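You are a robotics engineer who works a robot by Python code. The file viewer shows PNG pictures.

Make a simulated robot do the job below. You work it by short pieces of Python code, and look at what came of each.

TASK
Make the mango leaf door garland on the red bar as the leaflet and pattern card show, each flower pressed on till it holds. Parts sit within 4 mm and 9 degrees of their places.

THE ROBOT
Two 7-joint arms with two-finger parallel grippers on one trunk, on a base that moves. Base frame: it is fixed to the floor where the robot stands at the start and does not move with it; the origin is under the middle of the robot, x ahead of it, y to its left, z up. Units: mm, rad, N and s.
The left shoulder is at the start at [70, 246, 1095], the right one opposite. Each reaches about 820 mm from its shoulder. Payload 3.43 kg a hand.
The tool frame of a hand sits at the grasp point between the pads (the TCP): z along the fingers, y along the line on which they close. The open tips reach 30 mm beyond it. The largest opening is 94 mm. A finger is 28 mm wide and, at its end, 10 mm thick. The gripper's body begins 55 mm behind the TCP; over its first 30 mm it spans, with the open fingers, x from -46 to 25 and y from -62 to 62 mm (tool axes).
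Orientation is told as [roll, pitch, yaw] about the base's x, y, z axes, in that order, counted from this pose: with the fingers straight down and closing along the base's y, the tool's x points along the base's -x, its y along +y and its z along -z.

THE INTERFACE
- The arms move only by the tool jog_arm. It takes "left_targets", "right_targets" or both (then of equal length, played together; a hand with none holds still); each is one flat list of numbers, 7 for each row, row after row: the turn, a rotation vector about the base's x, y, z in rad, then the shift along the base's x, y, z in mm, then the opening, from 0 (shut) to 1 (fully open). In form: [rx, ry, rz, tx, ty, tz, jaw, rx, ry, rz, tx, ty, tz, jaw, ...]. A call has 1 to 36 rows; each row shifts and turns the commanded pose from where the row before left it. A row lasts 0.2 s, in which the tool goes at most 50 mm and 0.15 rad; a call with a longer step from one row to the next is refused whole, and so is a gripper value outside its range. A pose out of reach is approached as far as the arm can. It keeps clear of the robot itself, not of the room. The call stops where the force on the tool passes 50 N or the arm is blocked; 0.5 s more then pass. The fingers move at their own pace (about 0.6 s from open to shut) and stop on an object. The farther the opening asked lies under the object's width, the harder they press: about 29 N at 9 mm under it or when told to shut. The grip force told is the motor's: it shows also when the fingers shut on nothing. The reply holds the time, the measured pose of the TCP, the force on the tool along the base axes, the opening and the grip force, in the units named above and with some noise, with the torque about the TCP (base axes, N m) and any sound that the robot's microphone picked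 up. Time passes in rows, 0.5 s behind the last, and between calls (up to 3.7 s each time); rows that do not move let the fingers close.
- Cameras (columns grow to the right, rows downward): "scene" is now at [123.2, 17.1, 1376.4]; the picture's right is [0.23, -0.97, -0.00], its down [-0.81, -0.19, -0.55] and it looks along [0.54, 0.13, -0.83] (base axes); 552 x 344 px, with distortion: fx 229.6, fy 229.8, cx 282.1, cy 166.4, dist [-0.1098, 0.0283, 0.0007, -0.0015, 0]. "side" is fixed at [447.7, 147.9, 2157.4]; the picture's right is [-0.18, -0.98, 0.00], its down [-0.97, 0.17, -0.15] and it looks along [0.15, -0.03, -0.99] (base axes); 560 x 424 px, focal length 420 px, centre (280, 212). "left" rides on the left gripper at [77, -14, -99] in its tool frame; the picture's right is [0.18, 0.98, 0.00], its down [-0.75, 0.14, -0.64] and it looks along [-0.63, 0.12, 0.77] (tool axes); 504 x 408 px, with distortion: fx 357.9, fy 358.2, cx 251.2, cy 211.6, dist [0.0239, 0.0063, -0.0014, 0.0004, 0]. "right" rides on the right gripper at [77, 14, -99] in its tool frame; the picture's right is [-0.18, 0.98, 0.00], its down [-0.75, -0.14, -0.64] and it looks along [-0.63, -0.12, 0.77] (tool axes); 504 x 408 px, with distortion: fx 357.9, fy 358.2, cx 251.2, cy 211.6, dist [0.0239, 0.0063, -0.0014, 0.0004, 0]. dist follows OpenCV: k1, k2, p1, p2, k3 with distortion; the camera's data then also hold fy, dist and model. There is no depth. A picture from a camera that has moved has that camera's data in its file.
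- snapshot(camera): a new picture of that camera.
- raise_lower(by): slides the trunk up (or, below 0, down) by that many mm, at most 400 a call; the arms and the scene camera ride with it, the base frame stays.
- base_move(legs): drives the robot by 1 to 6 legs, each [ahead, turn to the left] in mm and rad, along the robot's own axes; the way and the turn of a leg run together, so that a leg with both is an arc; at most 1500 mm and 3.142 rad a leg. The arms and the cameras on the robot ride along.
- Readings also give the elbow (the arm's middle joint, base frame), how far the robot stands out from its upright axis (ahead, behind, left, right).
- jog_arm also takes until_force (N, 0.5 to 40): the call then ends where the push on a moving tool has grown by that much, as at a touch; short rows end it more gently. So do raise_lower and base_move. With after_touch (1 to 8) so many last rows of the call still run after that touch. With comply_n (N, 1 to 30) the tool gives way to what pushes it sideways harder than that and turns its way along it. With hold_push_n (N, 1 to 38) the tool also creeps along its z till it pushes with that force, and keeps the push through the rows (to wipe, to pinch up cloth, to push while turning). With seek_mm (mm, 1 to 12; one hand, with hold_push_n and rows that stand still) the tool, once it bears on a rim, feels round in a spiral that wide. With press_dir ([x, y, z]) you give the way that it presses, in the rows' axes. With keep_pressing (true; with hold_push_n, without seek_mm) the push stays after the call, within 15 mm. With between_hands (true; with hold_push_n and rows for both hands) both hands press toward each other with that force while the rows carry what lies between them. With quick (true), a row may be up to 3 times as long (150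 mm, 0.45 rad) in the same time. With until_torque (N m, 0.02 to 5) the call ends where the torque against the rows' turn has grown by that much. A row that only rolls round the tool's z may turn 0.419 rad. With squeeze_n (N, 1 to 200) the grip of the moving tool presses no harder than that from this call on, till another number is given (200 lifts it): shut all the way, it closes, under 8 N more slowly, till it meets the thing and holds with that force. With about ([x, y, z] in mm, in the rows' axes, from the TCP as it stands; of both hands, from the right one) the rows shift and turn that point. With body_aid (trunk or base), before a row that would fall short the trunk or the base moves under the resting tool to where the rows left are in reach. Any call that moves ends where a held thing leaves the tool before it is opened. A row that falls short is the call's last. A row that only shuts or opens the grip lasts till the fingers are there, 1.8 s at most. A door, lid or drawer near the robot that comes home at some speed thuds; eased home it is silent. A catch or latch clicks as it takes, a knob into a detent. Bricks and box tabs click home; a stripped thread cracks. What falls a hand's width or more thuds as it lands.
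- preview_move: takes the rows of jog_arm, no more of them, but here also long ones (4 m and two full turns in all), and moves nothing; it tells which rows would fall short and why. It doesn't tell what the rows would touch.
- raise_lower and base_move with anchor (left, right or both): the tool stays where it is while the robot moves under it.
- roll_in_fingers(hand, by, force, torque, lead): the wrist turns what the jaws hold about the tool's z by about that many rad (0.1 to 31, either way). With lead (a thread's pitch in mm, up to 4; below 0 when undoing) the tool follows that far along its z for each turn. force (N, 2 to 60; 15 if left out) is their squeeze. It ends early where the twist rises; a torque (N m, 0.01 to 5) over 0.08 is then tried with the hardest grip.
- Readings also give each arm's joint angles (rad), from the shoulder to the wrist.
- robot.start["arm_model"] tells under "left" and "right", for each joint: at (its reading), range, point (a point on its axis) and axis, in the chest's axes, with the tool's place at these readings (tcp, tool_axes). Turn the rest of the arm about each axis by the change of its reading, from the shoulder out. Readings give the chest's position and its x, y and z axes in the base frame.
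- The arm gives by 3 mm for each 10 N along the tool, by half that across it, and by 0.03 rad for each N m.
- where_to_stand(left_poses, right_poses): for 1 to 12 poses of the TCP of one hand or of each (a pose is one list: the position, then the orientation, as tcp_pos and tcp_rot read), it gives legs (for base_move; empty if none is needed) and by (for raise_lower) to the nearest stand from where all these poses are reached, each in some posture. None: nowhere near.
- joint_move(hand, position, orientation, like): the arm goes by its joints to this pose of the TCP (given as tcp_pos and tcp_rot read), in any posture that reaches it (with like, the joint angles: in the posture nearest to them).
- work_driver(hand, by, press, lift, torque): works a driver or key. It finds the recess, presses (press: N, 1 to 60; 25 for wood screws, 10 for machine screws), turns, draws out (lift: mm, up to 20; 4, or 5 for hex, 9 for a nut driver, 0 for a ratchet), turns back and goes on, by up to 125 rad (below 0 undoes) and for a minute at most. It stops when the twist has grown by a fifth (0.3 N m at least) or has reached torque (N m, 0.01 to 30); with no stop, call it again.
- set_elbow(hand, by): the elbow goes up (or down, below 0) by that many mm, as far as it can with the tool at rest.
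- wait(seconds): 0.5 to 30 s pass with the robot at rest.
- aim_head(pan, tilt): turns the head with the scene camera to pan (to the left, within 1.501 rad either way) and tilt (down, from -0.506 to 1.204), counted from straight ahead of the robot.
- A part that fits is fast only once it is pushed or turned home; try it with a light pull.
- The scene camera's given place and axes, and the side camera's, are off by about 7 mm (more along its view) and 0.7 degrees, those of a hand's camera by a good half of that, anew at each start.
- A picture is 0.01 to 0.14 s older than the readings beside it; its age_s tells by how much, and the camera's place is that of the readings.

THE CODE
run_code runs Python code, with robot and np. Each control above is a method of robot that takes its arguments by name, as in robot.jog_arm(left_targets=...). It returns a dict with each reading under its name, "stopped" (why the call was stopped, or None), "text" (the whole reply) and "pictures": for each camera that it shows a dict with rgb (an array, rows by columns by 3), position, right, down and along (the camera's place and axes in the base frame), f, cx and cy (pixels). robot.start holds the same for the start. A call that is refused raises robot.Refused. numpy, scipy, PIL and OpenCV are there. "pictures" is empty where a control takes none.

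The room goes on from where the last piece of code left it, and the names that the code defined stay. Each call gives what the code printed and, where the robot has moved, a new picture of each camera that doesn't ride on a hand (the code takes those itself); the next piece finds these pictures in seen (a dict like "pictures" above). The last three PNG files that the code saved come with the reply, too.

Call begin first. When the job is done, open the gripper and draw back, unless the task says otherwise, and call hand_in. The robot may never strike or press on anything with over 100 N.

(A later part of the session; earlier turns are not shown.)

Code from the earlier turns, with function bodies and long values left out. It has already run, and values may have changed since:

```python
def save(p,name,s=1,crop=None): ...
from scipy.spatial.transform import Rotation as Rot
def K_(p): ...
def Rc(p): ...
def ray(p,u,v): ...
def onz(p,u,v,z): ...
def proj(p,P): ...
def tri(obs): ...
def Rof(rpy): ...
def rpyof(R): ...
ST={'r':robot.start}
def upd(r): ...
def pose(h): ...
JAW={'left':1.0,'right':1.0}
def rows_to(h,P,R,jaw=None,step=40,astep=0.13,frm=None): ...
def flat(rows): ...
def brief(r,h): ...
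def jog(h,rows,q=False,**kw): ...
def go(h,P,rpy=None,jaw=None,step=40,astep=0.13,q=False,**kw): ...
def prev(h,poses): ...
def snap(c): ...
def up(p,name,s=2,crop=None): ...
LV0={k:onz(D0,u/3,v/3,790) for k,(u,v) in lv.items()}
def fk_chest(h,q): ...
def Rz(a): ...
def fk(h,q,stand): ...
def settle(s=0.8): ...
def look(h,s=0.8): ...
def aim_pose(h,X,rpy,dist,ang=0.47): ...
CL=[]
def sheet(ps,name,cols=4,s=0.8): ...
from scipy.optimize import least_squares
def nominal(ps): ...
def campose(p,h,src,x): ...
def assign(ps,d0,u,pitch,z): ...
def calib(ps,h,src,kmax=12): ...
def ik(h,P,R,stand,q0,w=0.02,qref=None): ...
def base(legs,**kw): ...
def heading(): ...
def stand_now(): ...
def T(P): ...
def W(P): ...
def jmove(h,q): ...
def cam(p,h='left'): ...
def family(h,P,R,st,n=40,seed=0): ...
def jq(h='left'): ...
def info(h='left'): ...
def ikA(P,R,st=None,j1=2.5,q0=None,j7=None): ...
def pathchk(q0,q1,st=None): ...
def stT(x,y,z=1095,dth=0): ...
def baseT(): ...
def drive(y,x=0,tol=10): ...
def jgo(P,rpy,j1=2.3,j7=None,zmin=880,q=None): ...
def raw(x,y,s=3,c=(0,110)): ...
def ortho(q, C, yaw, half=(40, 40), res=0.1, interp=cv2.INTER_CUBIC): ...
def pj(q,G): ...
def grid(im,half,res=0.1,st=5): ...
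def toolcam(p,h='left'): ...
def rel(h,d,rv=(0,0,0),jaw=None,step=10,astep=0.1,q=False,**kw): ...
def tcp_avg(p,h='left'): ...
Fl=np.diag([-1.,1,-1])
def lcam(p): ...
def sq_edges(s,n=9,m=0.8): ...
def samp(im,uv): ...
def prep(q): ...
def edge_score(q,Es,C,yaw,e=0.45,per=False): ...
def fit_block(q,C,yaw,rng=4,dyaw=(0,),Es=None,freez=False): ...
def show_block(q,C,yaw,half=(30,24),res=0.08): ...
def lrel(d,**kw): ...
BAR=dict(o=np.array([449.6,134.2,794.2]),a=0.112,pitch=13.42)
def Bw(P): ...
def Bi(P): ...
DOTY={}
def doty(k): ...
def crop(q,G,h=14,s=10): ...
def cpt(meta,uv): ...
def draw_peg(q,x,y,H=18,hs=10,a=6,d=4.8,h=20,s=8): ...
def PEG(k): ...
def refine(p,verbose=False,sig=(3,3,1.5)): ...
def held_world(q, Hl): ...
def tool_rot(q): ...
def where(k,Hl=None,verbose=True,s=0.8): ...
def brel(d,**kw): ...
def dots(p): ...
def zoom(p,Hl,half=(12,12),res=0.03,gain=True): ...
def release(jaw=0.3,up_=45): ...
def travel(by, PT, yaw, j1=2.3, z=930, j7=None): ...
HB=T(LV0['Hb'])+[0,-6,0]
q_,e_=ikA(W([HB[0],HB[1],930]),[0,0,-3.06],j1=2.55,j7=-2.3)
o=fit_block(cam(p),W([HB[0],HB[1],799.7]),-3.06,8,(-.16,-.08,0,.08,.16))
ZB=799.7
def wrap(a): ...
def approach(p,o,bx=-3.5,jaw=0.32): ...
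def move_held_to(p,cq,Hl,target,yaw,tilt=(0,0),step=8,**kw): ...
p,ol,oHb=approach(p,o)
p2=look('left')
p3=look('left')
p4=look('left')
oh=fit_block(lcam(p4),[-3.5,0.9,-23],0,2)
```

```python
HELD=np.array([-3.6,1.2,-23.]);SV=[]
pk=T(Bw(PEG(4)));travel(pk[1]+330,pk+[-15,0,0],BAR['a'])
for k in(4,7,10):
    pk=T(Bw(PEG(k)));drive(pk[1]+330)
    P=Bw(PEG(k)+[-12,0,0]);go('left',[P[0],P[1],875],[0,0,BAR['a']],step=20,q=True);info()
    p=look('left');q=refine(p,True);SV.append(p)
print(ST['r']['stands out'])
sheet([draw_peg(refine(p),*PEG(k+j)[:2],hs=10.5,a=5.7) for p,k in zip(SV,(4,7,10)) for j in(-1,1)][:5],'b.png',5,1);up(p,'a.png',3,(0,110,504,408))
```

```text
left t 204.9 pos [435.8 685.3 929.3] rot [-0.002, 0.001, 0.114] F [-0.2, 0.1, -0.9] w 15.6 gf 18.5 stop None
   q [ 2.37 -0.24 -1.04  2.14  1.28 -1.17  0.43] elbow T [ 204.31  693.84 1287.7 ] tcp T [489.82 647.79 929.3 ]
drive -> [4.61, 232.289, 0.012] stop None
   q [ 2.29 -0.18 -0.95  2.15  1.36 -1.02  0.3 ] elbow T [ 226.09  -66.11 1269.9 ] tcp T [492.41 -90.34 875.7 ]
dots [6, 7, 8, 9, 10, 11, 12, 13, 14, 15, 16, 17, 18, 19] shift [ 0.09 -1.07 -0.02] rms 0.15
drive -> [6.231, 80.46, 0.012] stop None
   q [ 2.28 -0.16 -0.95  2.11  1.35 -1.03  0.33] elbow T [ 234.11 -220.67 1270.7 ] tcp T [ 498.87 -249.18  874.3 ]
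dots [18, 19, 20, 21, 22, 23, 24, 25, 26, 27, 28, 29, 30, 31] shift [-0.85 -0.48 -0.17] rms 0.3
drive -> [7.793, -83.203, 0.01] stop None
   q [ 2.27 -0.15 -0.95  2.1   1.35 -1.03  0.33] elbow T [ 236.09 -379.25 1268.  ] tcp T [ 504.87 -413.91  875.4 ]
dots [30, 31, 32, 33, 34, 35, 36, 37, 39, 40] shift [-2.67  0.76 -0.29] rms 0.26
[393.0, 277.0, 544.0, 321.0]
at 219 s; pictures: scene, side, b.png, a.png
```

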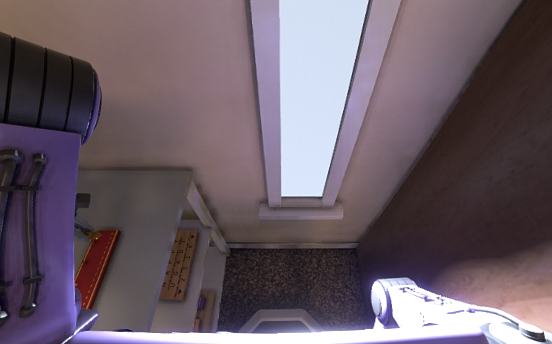

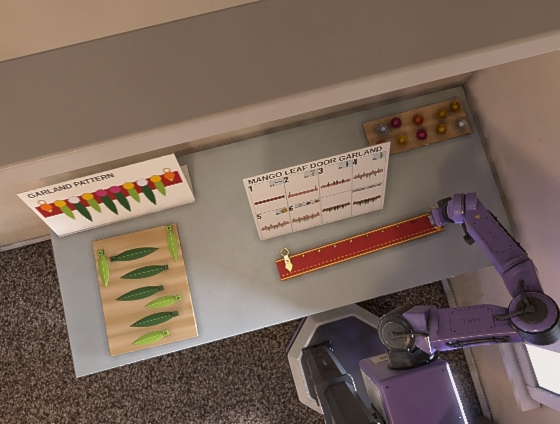

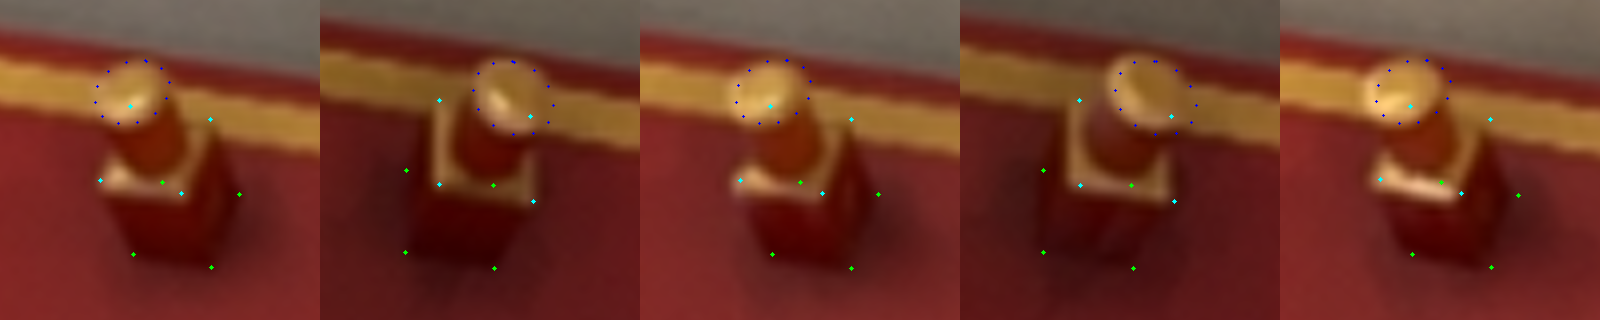

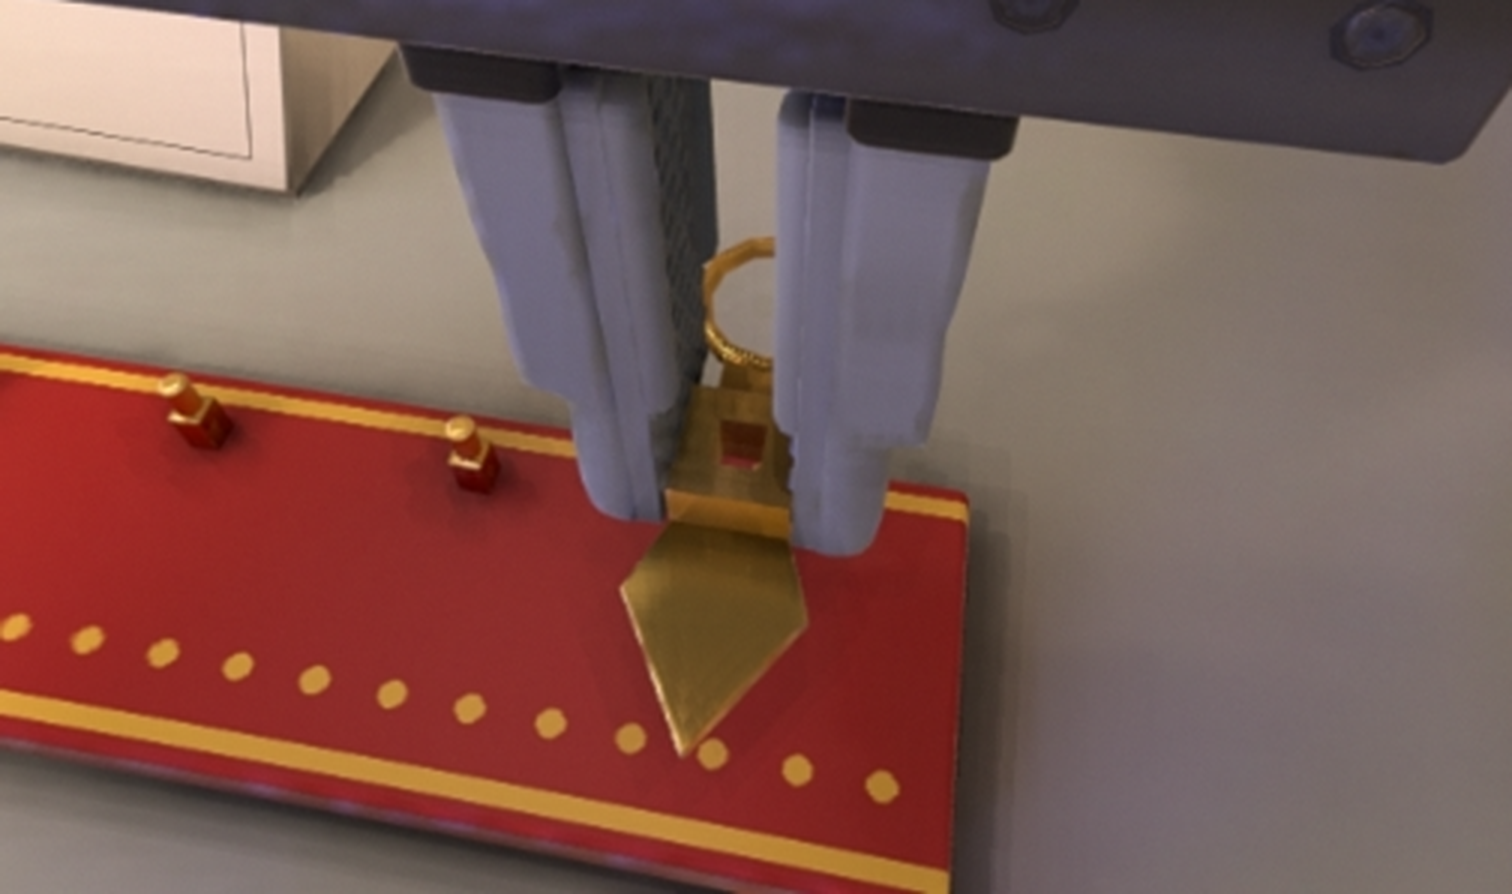

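```python
BAR['pitch']=13.436;BAR['a']=0.118;BAR['o']=np.array([449.0,134.9,794.3])
def PEG(k): return np.array([39.95,-25.5-54*(k-1),0.])
def refine(p,verbose=False,sig=(3,3,1.0)):
    q=cam(p)
    if 'dots' not in p: p['dots']=dots(p)
    q['obs']=[];q['shift']=np.zeros(3);q['rms']=9
    if len(p['dots'])==0: return q
    B=np.array([Bi(onz(q,u,v,BAR['o'][2])) for u,v,_ in p['dots']]);k=np.round(-B[:,1]/BAR['pitch']).astype(int)
    ok=(np.abs(B[:,0])<6)&(np.abs(-B[:,1]/BAR['pitch']-k)<0.4)&(k>=0)&(k<=40)
    if ok.sum()==0: return q
    uv=p['dots'][ok,:2];k=k[ok];G=Bw([[0,doty(i),0] for i in k]);c=q['position']
    def res(x): return np.r_[((pj(q,(G-c-x[:3])@Rz(x[3])+c)-uv)/0.2).ravel(),x/np.array(list(sig)+[0.003])]
    s=least_squares(res,np.zeros(4),loss='soft_l1');q['position']=c+s.x[:3];q['shift']=s.x
    for kk in('right','down','along'): q[kk]=Rz(s.x[3])@q[kk]
    q['obs']=list(zip(k,uv));q['rms']=np.sqrt(np.mean((pj(q,G)-uv)**2))
    if verbose: print('dots',sorted(k.tolist()),'shift',s.x[:3],round(s.x[3],4),'rms',round(q['rms'],2))
    return q
err={}
for p in CL+SV:
    p['dots']=dots(p);q=refine(p,p is SV[0] or p is SV[1] or p is SV[2] or p is CL[0])
    for k,uv in q['obs']: err.setdefault(int(k),[]).append(Bi(onz(q,*uv,BAR['o'][2]))[:2]-[0,doty(k)])
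print({k:np.round(np.mean(v,0),2).tolist() for k,v in sorted(err.items())})
sheet([draw_peg(refine(p),*PEG(k+j)[:2],hs=10.5,a=5.7) for p,k in zip(SV,(4,7,10)) for j in(-1,1)][:5],'b.png',5,1)
```

```text
dots [0, 1, 2, 3, 4, 5, 6, 7, 9, 10, 11] shift [-0.27  0.87 -0.73] 0.0024 rms 0.17
dots [6, 7, 8, 9, 10, 11, 12, 13, 14, 15, 16, 17, 18, 19] shift [ 0.67 -0.8   0.37] 0.0053 rms 0.14
dots [18, 19, 20, 21, 22, 23, 24, 25, 26, 27, 28, 29, 30, 31] shift [ 0.63 -0.24  0.28] 0.0032 rms 0.18
dots [30, 31, 32, 33, 34, 35, 36, 37, 39, 40] shift [-0.36  0.83  0.21] 0.0023 rms 0.1
{0: [0.01, -0.1], 1: [0.0, 0.02], 2: [0.0, -0.14], 3: [0.01, 0.01], 4: [-0.0, 0.15], 5: [0.0, -0.03], 6: [-0.0, 0.07], 7: [-0.01, 0.05], 8: [-0.01, -0.02], 9: [-0.01, 0.09], 10: [0.0, -0.08], 11: [-0.0, 0.04], 12: [0.02, 0.07], 13: [-0.01, -0.11], 14: [0.02, -0.02], 15: [0.0, -0.25], 16: [-0.0, 0.03], 17: [0.0, 0.08], 18: [0.0, -0.18], 19: [-0.0, -0.07], 20: [-0.0, -0.04], 21: [0.01, 0.01], 22: [-0.01, 0.12], 23: [0.0, -0.02], 24: [0.01, 0.1], 25: [-0.01, 0.21], 26: [-0.01, 0.01], 27: [0.02, 0.14], 28: [0.0, -0.09], 29: [0.0, -0.05], 30: [0.0, 0.02], 31: [0.01, -0.18], 32: [0.01, 0.03], 33: [0.01, 0.02], 34: [-0.0, 0.0], 35: [-0.02, 0.15], 36: [-0.0, -0.06], 37: [-0.01, 0.07], 39: [0.01, -0.06], 40: [-0.0, 0.0]}
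at 219 s; pictures: b.png
```

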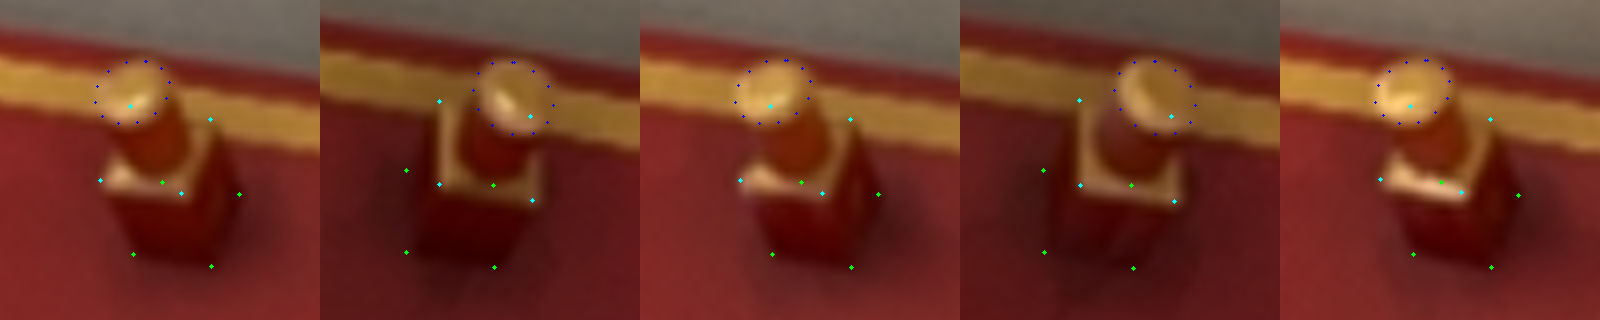

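```python
for k,v in err.items(): DOTY[k]=-BAR['pitch']*k+0.7*float(np.mean(v,0)[1])
def PEG(k): return np.array([39.95,-25.58-54*(k-1),0.])
def small(d,rv=(0,0,0),n=3,**kw):
    d=Rz(BAR['a'])@np.array(d,float);return jog('left',[list(np.array(rv)/n)+list(d/n)+[JAW['left']]]*n,q=True,**kw)
def W_(k,tag='',Hl=None):
    e,rp,p,q=where(k,Hl,verbose=False,s=0.6);print('  ',tag,'off',e,'rpy',np.round(rp,3).tolist(),'n',len(q['obs']),'sh',q['shift'][:3],'F',ST['r']['left_force']);return e,rp,p,q
def centre(k,z=None,tol=0.25,n=4,yawoff=0,tag='c'):
    for i in range(n):
        e,rp,p,q=W_(k,tag)
        dz=0 if z is None or abs(z-e[2])<1.2 else z-e[2]
        dy=-(rp[2]+yawoff);rv=np.zeros(3)
        if z is not None and max(abs(rp[0]),abs(rp[1]),abs(dy))>0.007: rv=Rz(BAR['a'])@np.array([-rp[0],-rp[1],dy])
        if np.hypot(e[0],e[1])<tol and dz==0 and not rv.any(): break
        d=np.array([-e[0],-e[1],dz])-Rz(-BAR['a'])@np.cross(rv,tool_rot(q)@Fl@HELD)
        if i==n-1: break
        small(d,rv,n=max(3,int(abs(dz)/6)+1))
    return e,rp,p,q
def insert(k,yawoff=0):
    e,rp,p,q=centre(k,32,yawoff=yawoff,n=5)
    r=brel([-e[0],-e[1],23-e[2]],step=1.2,until_force=3.5,q=True)
    e,rp,p,q=W_(k,'stud')
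    if e[2]>26: print('on the stud top');return False,p
    for t in range(5):
        if np.hypot(e[0],e[1])>0.3:
            small([-e[0],-e[1],0.8 if t else 0]);e,rp,p,q=W_(k,'re')
        r=brel([0,0,7.5-e[2]],step=1.0,until_force=4,q=True);e,rp,p,q=W_(k,'down')
        if e[2]<11.5: return True,p
    return False,p
P=Bw(PEG(10)+[3.6,-1.2,0]);go('left',[P[0],P[1],855],[0,0,BAR['a']],step=8,q=True)
ok,p=insert(10);print(ok);save(zoom(p,HELD),'a.png')
```

```text
c off [-3.07  0.55 37.94] rpy [0.001, 0.0, -0.002] n 10 sh [ 0.82 -0.57 -0.36] F [0.2, 0.0, -0.9]
   c off [ 0.7   0.25 30.88] rpy [0.001, 0.001, -0.002] n 8 sh [-0.11  0.05  1.07] F [0.6, -0.6, -0.4]
   c off [ 0.72 -0.86 30.62] rpy [0.001, 0.001, -0.002] n 8 sh [ 0.71 -0.17  0.95] F [-0.1, 0.4, -0.8]
   c off [-0.89 -0.15 31.92] rpy [0.001, 0.001, -0.002] n 8 sh [ 0.56 -0.63  1.13] F [0.1, -0.2, -0.3]
   c off [ 0.32  0.5  31.85] rpy [0.001, 0.001, -0.002] n 8 sh [ 0.72  0.2  -0.06] F [0.3, 0.6, -0.9]
   stud off [-0.2  -0.07 23.79] rpy [0.001, 0.001, -0.002] n 9 sh [-0.08 -0.22  0.67] F [-0.1, -0.3, -0.1]
left t 232.8 pos [ 552.7 -369.9  826.1] rot [0.001, 0.001, 0.113] F [-0.3, 0.2, 0.6] w 15.6 gf 18.4 stop stopped in row 16 (left hand): the force on the tool changed by as much as was asked; the commanded pose now lies on the row's line, as far along as the tool got
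   down off [ 0.29  0.02 10.34] rpy [-0.0, -0.0, -0.002] n 8 sh [0.32 0.64 1.1 ] F [2.9, -0.4, 0.9]
True
at 233 s; pictures: scene, side, a.png
```

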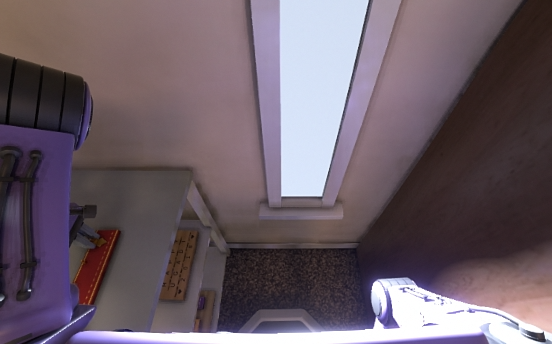

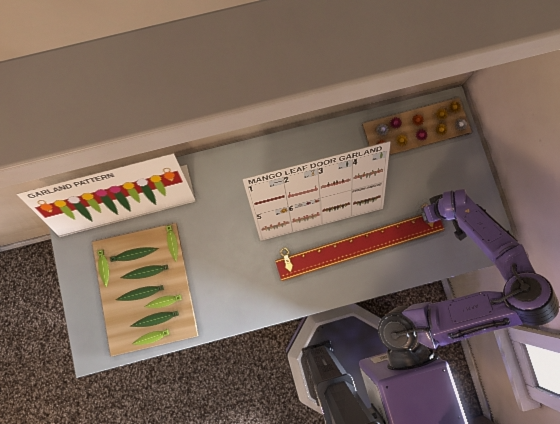

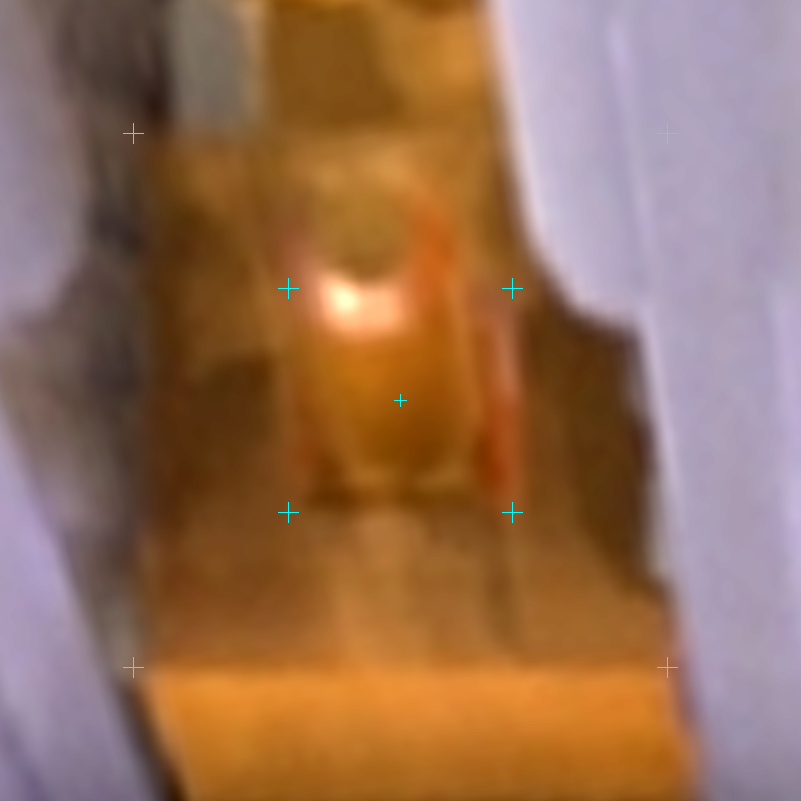

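```python
release();p=look('left');q=refine(p,True)
save(show_block(q,Bw(PEG(10)+[0,0,10]),BAR['a'],half=(45,40),res=0.1),'b.png')
def PEG(k): return np.array([40.45,-25.58-54*(k-1),0.])
def find(name,yaw,by=None,j1=2.3,j7=None,fwd=300):
    PT=T(LV0[name])+[-3,-5,0];by=by or PT[1]+fwd
    travel(by,PT,yaw,j1=j1,j7=j7);go('left',W([PT[0],PT[1],885]),[0,0,yaw],jaw=0.36,step=15,q=True);info()
    p=look('left');o=fit_block(cam(p),W([PT[0],PT[1],ZB]),yaw,8,(-.16,-.08,0,.08,.16));print(name,T(o[0]),round(o[1],3),round(o[2],1));return p,o
p,o=find('Dd',-1.45,fwd=340)
up(p,'a.png',3,(0,110,504,408));save(show_block(cam(p),*o[:2],half=(45,40),res=0.1),'c.png')
```

```text
dots [31, 32, 33, 34, 35, 36, 37] shift [0.97 0.23 0.36] 0.0029 rms 0.03
left t 239.7 pos [ 462.6 -386.   930.1] rot [-0.002, -0.001, -1.452] F [-0.5, 0.1, 1.0] w 28.4 gf 0.0 stop None
   q [ 2.61 -0.3  -0.76  2.25  1.06 -0.99 -0.92] elbow T [ 188.79 -313.   1323.5 ] tcp T [ 429.85 -422.16  930.1 ]
drive -> [-6.595, 783.904, 0.024] stop None
   q [ 2.55 -0.15 -0.71  2.24  1.02 -0.8  -1.03] elbow T [ 220.4   538.53 1319.9 ] tcp T [431.77 454.25 884.1 ]
Dd [431.46 458.25 799.7 ] -1.497 16.7
at 247 s; pictures: scene, side, b.png, a.png, c.png
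```

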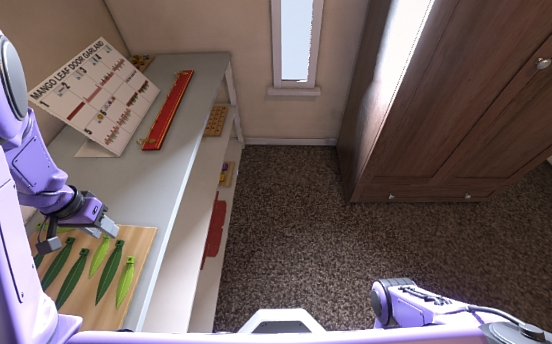

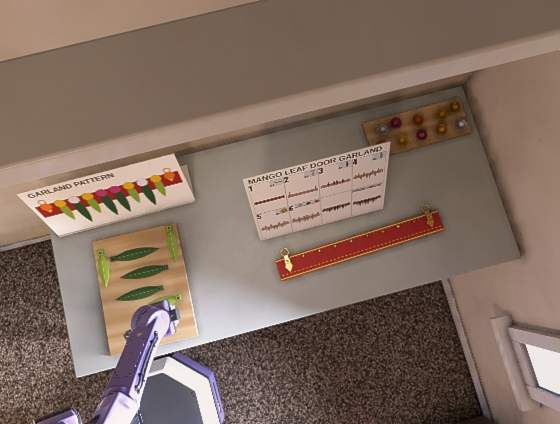

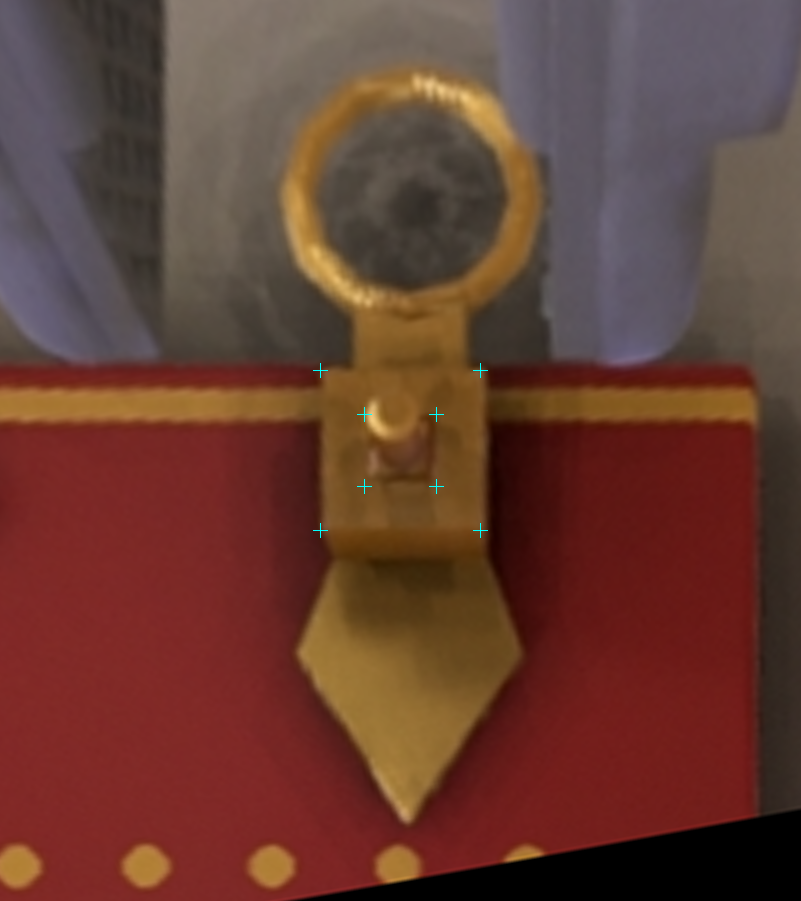

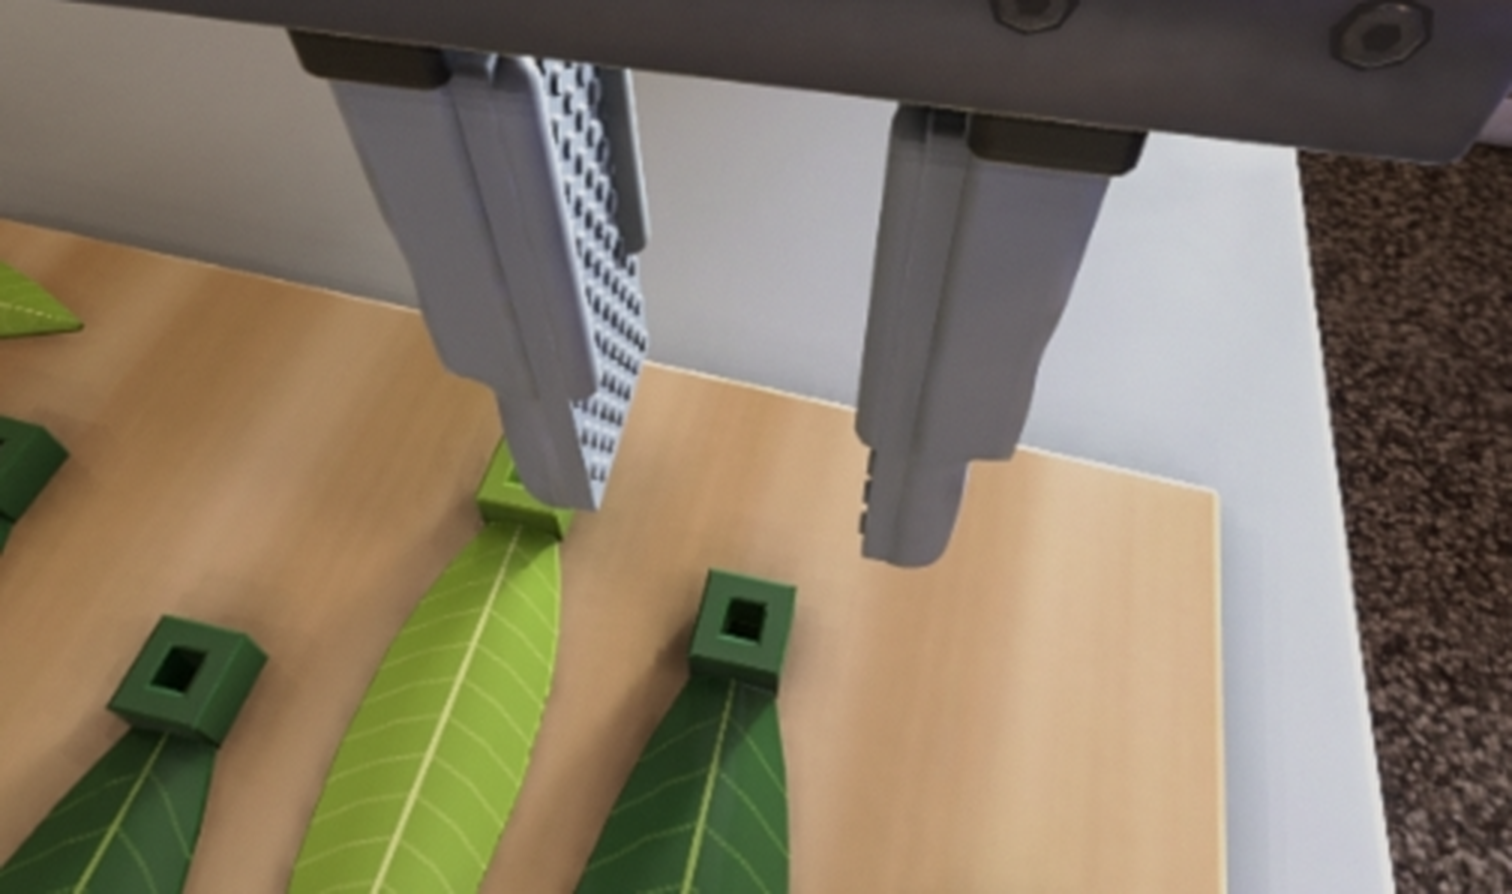

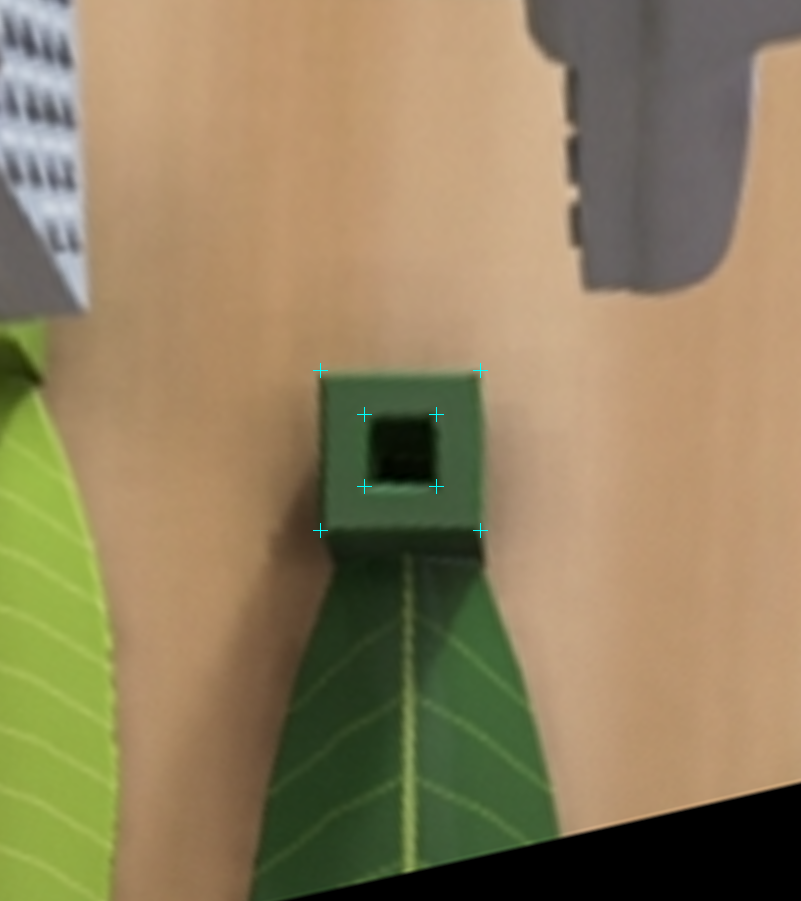

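```python
def pick(p,o,bx=-5.0):
    global HELD
    p,ol,o2=approach(p,o,bx=bx,jaw=0.3)
    zt=tcp_avg(p)[0][2]
    assert abs(zt-819.5)<2.5 and abs(ol[0][1]-1.1)<3,('odd touch',zt,ol)
    R=pose('left')[1]@Fl;yaw=np.arctan2(R[1,0],R[0,0]);d=Rz(yaw)@np.array([ol[0][0]-bx,ol[0][1]-1.1,2.8])
    jog('left',[[0,0,0]+list(d/3)+[JAW['left']]]*3,q=True);settle(0.5)
    r=jog('left',[[0,0,0,0,0,0,0]],squeeze_n=20,q=True);p3=look('left');print('grip z',tcp_avg(p3)[0][2],'w',ST['r']['left_grip_width'],fit_block(lcam(p3),[bx,1.1,-23],0,2.8))
    rel('left',[0,0,45],step=6,q=True);p4=look('left');oh=fit_block(lcam(p4),[bx,1.1,-23],0,2.8);print('held',oh,'w',ST['r']['left_grip_width'])
    HELD=np.array([oh[0][0],1.15,-23.])
    a=np.hstack([show_block(lcam(p),ol[0],0),show_block(lcam(p3),oh[0],0),show_block(lcam(p4),oh[0],0)])
    save(a,'a.png',0.8);save(zoom(p4,HELD),'b.png',0.7);return p4
p4=pick(p,o);up(p4,'c.png',2,(0,110,504,408))
```

```text
at 842: [431.51 457.84 799.7 ] -1.494 17.1
left t 252.8 pos [393.2 486.7 819.5] rot [0.003, -0.001, -1.499] F [0.3, 0.1, -0.2] w 28.3 gf 0.2 stop stopped in row 8 (left hand): the force on the tool changed by as much as was asked; the commanded pose now lies on the row's line, as far along as the tool got
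touch z 820.155642045233 block (array([ -5.36,   0.6 , -20.  ]), np.float64(-0.001254333511139538), np.float64(16.306952194002598))
grip z 822.4176952405163 w 15.2 (array([ -4.53,   1.09, -23.  ]), np.float64(0.007608084963935777), np.float64(14.49113012291148))
held (array([ -4.64,   1.16, -23.  ]), np.float64(0.009179245632270983), np.float64(15.43483622657359)) w 15.2
at 260 s; pictures: scene, side, a.png, b.png, c.png
```

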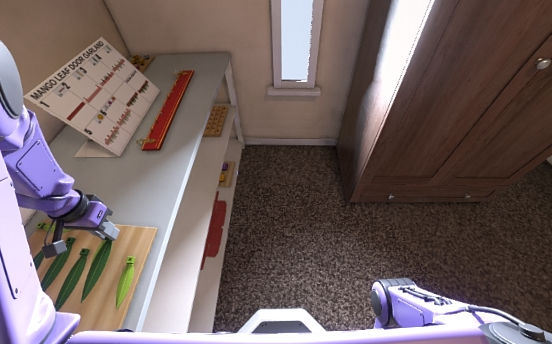

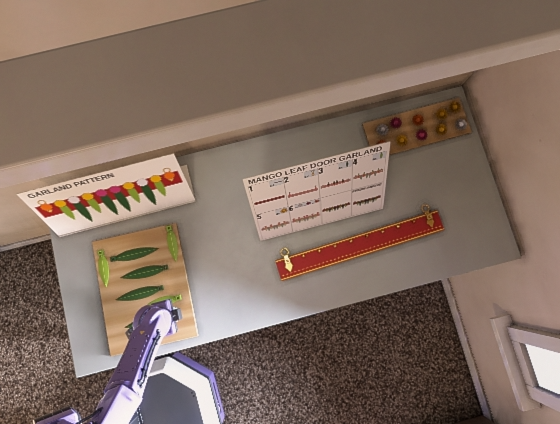

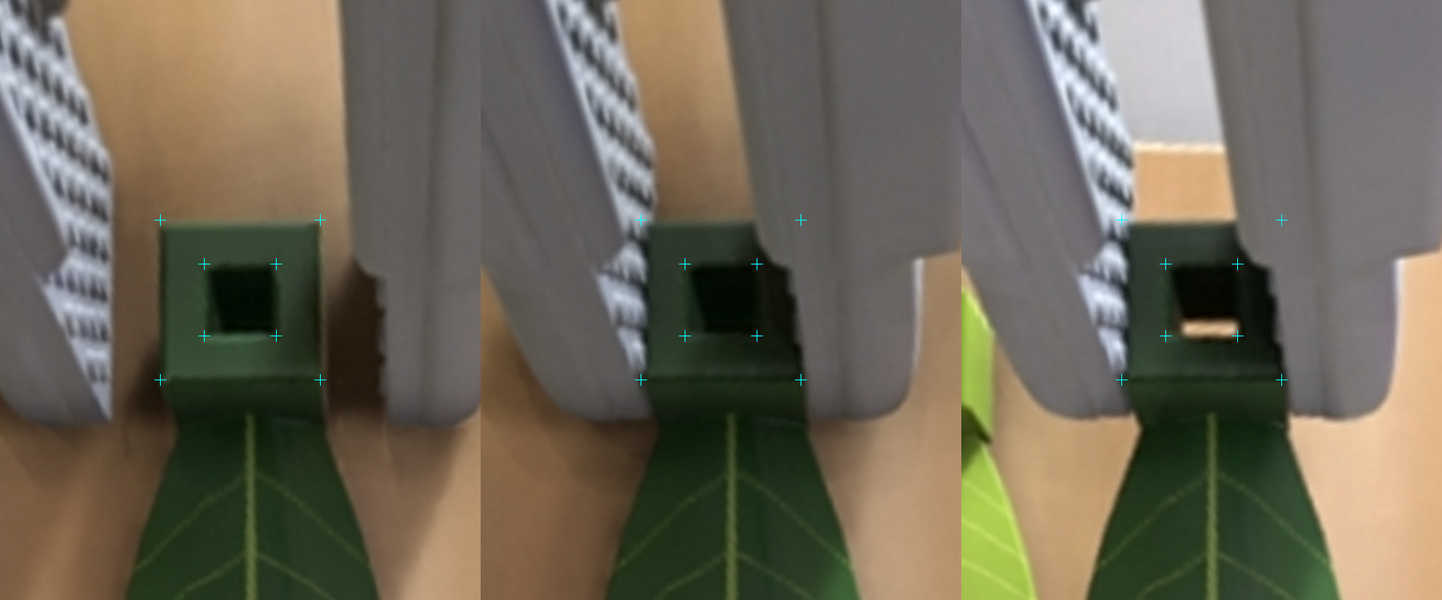

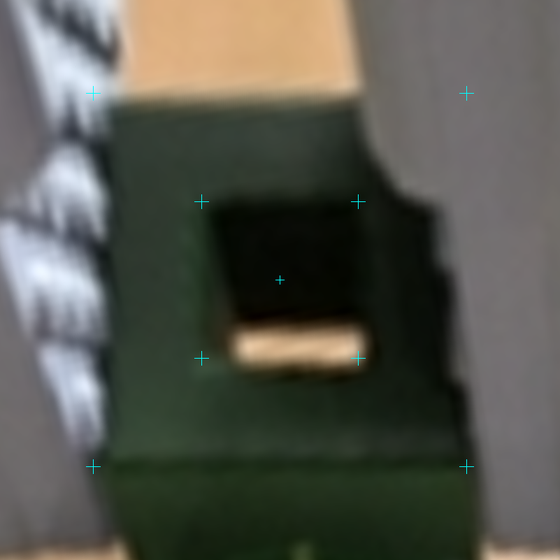

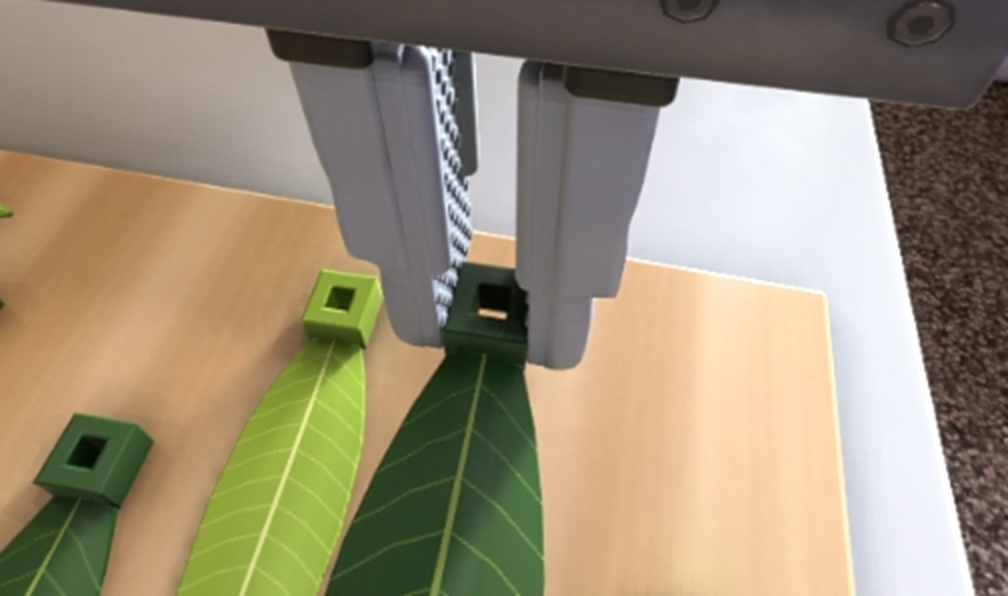

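```python
def to_peg(k):
    pk=T(Bw(PEG(k)));travel(pk[1]+330,pk+[4,0,0],BAR['a'])
    P=Bw(PEG(k)+[-HELD[0],-HELD[1],0]);go('left',[P[0],P[1],857],[0,0,BAR['a']],step=12,q=True);info()
    p=look('left');print('held now',fit_block(lcam(p),HELD,0,1.2),'w',ST['r']['left_grip_width']);return p
HELD=np.array([-4.75,1.05,-23.])
p=to_peg(3);ok,p=insert(3);print(ok);save(zoom(p,HELD),'b.png',0.7);up(p,'a.png',2,(0,110,504,408))
```

```text
left t 263.3 pos [469.5 492.3 929.9] rot [0.001, 0.001, 0.119] F [0.4, -0.2, -0.2] w 15.2 gf 18.6 stop None
   q [ 2.36 -0.17 -1.03  2.04  1.24 -1.17  0.45] elbow T [ 221.45  504.54 1286.5 ] tcp T [507.79 452.7  929.9 ]
drive -> [3.763, 302.186, 0.016] stop None
   q [ 2.25 -0.09 -0.92  2.05  1.33 -0.98  0.33] elbow T [ 249.48   -2.9  1261.  ] tcp T [508.54 -36.17 857.  ]
held now (array([ -4.89,   1.1 , -23.  ]), np.float64(0.017717470006869775), np.float64(13.902499642126836)) w 15.2
   c off [-0.33 -0.6  41.68] rpy [0.0, 0.001, 0.006] n 5 sh [ 0.13 -0.17  0.79] F [0.4, -0.3, 0.7]
   c off [ 0.02 -0.34 31.6 ] rpy [0.0, 0.001, 0.005] n 5 sh [-0.35 -0.7   0.52] F [0.3, 0.8, -0.2]
   c off [ 0.15  0.68 31.21] rpy [0.0, 0.001, 0.005] n 4 sh [ 0.33 -0.69  0.55] F [0.0, -0.2, 0.2]
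   c off [ 0.13  0.65 31.24] rpy [0.0, 0.001, 0.005] n 4 sh [ 0.31 -0.71  0.57] F [0.0, -0.6, 0.7]
   c off [ 0.15 -0.49 31.3 ] rpy [0.0, 0.0, 0.005] n 5 sh [ 0.71 -0.68  0.51] F [-0.4, 0.7, 0.2]
   stud off [ 0.19  0.38 22.54] rpy [0.0, 0.0, 0.006] n 5 sh [-0.35 -0.55  0.33] F [0.5, -0.8, 0.4]
   re off [-0.51 -0.54 23.09] rpy [0.0, 0.001, 0.005] n 5 sh [-0.35 -1.    0.71] F [-0.6, 0.1, 0.1]
left t 283.8 pos [509.2   6.4 827.2] rot [0.0, -0.001, 0.119] F [1.3, -0.4, 0.6] w 15.2 gf 18.4 stop stopped in row 16 (left hand): the force on the tool changed by as much as was asked; the commanded pose now lies on the row's line, as far along as the tool got
   down off [ 0.1  -0.13  9.51] rpy [0.001, -0.003, 0.006] n 5 sh [ 0.47 -0.51  0.13] F [2.8, 2.1, 0.3]
True
at 284 s; pictures: scene, side, b.png, a.png
```

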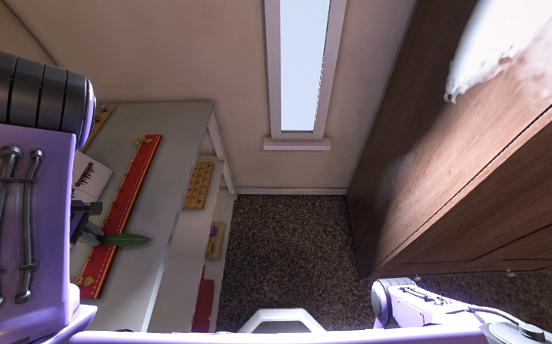

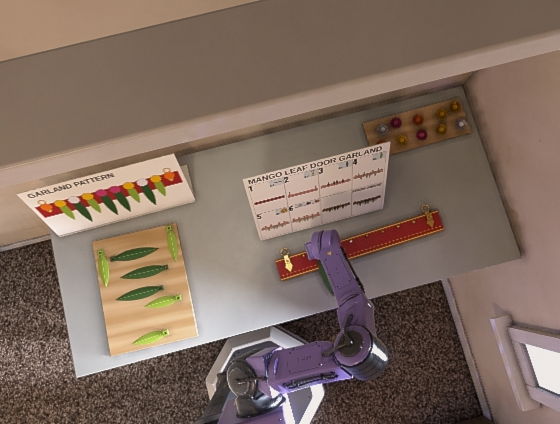

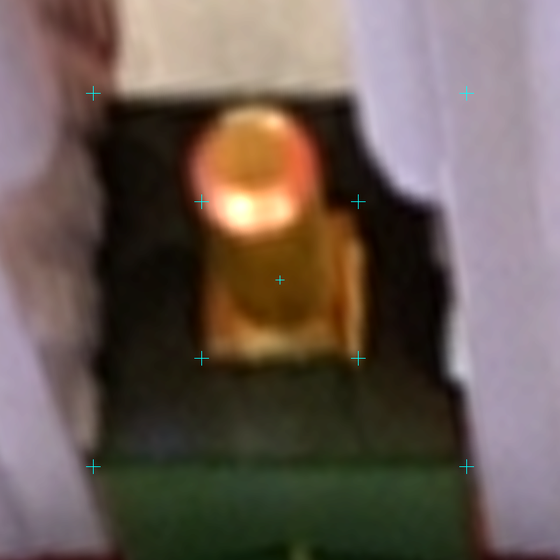

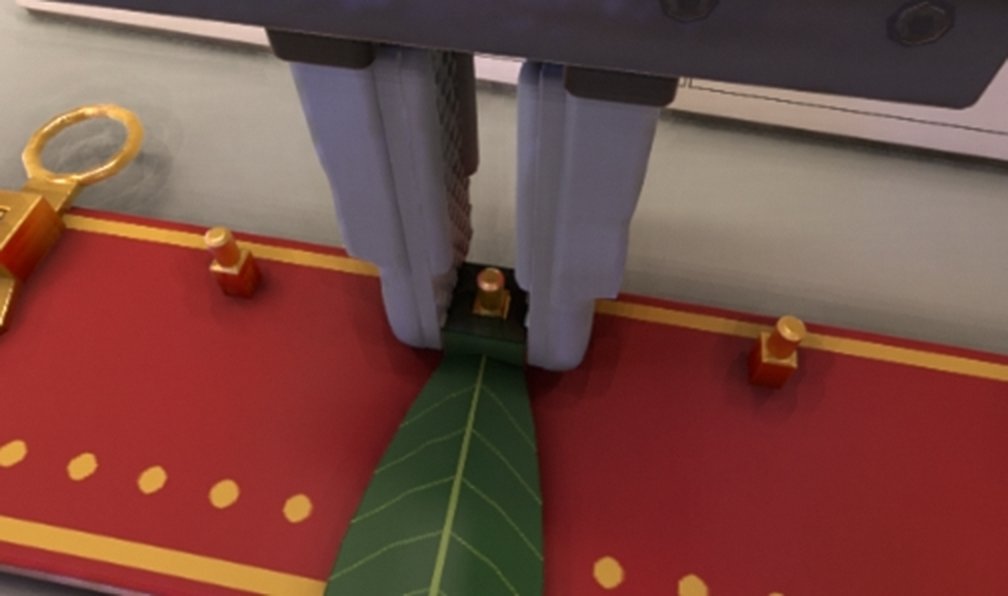

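```python
def finish(k,name='c.png'):
    release();p=look('left');q=refine(p,True)
    o=fit_block(q,Bw(PEG(k)+[0,0,10]),BAR['a'],1.2,Es=sq_edges(15.8));print('placed',k,Bi(o[0])-PEG(k),round(o[1]-BAR['a'],3));up(p,name,2,(0,110,504,408));return p
finish(3)
p,o=find('Dc',-1.45,fwd=320)
up(p,'a.png',2,(0,110,504,408));save(show_block(cam(p),*o[:2],half=(45,40),res=0.15),'b.png')
```

```text
dots [3, 4, 5, 6, 7, 8] shift [-0.02  0.21  0.66] 0.0043 rms 0.04
placed 3 [-0.04 -1.1  10.  ] -0.003
left t 290.9 pos [521.6  22.4 929. ] rot [-0.005, 0.004, -1.447] F [0.1, 0.2, 0.2] w 28.3 gf 0.0 stop None
   q [ 2.36 -0.15 -1.06  2.06  1.24 -1.17 -1.15] elbow T [ 233.26   19.69 1289.6 ] tcp T [521.7  -19.88 929.  ]
drive -> [-5.093, 799.935, 0.016] stop None
   q [ 2.29 -0.07 -1.01  2.05  1.3  -1.05 -1.26] elbow T [ 249.12  504.3  1271.2 ] tcp T [520.69 481.75 886.6 ]
Dc [521.17 486.33 799.7 ] -1.504 16.1
at 296 s; pictures: scene, side, c.png, a.png, b.png
```

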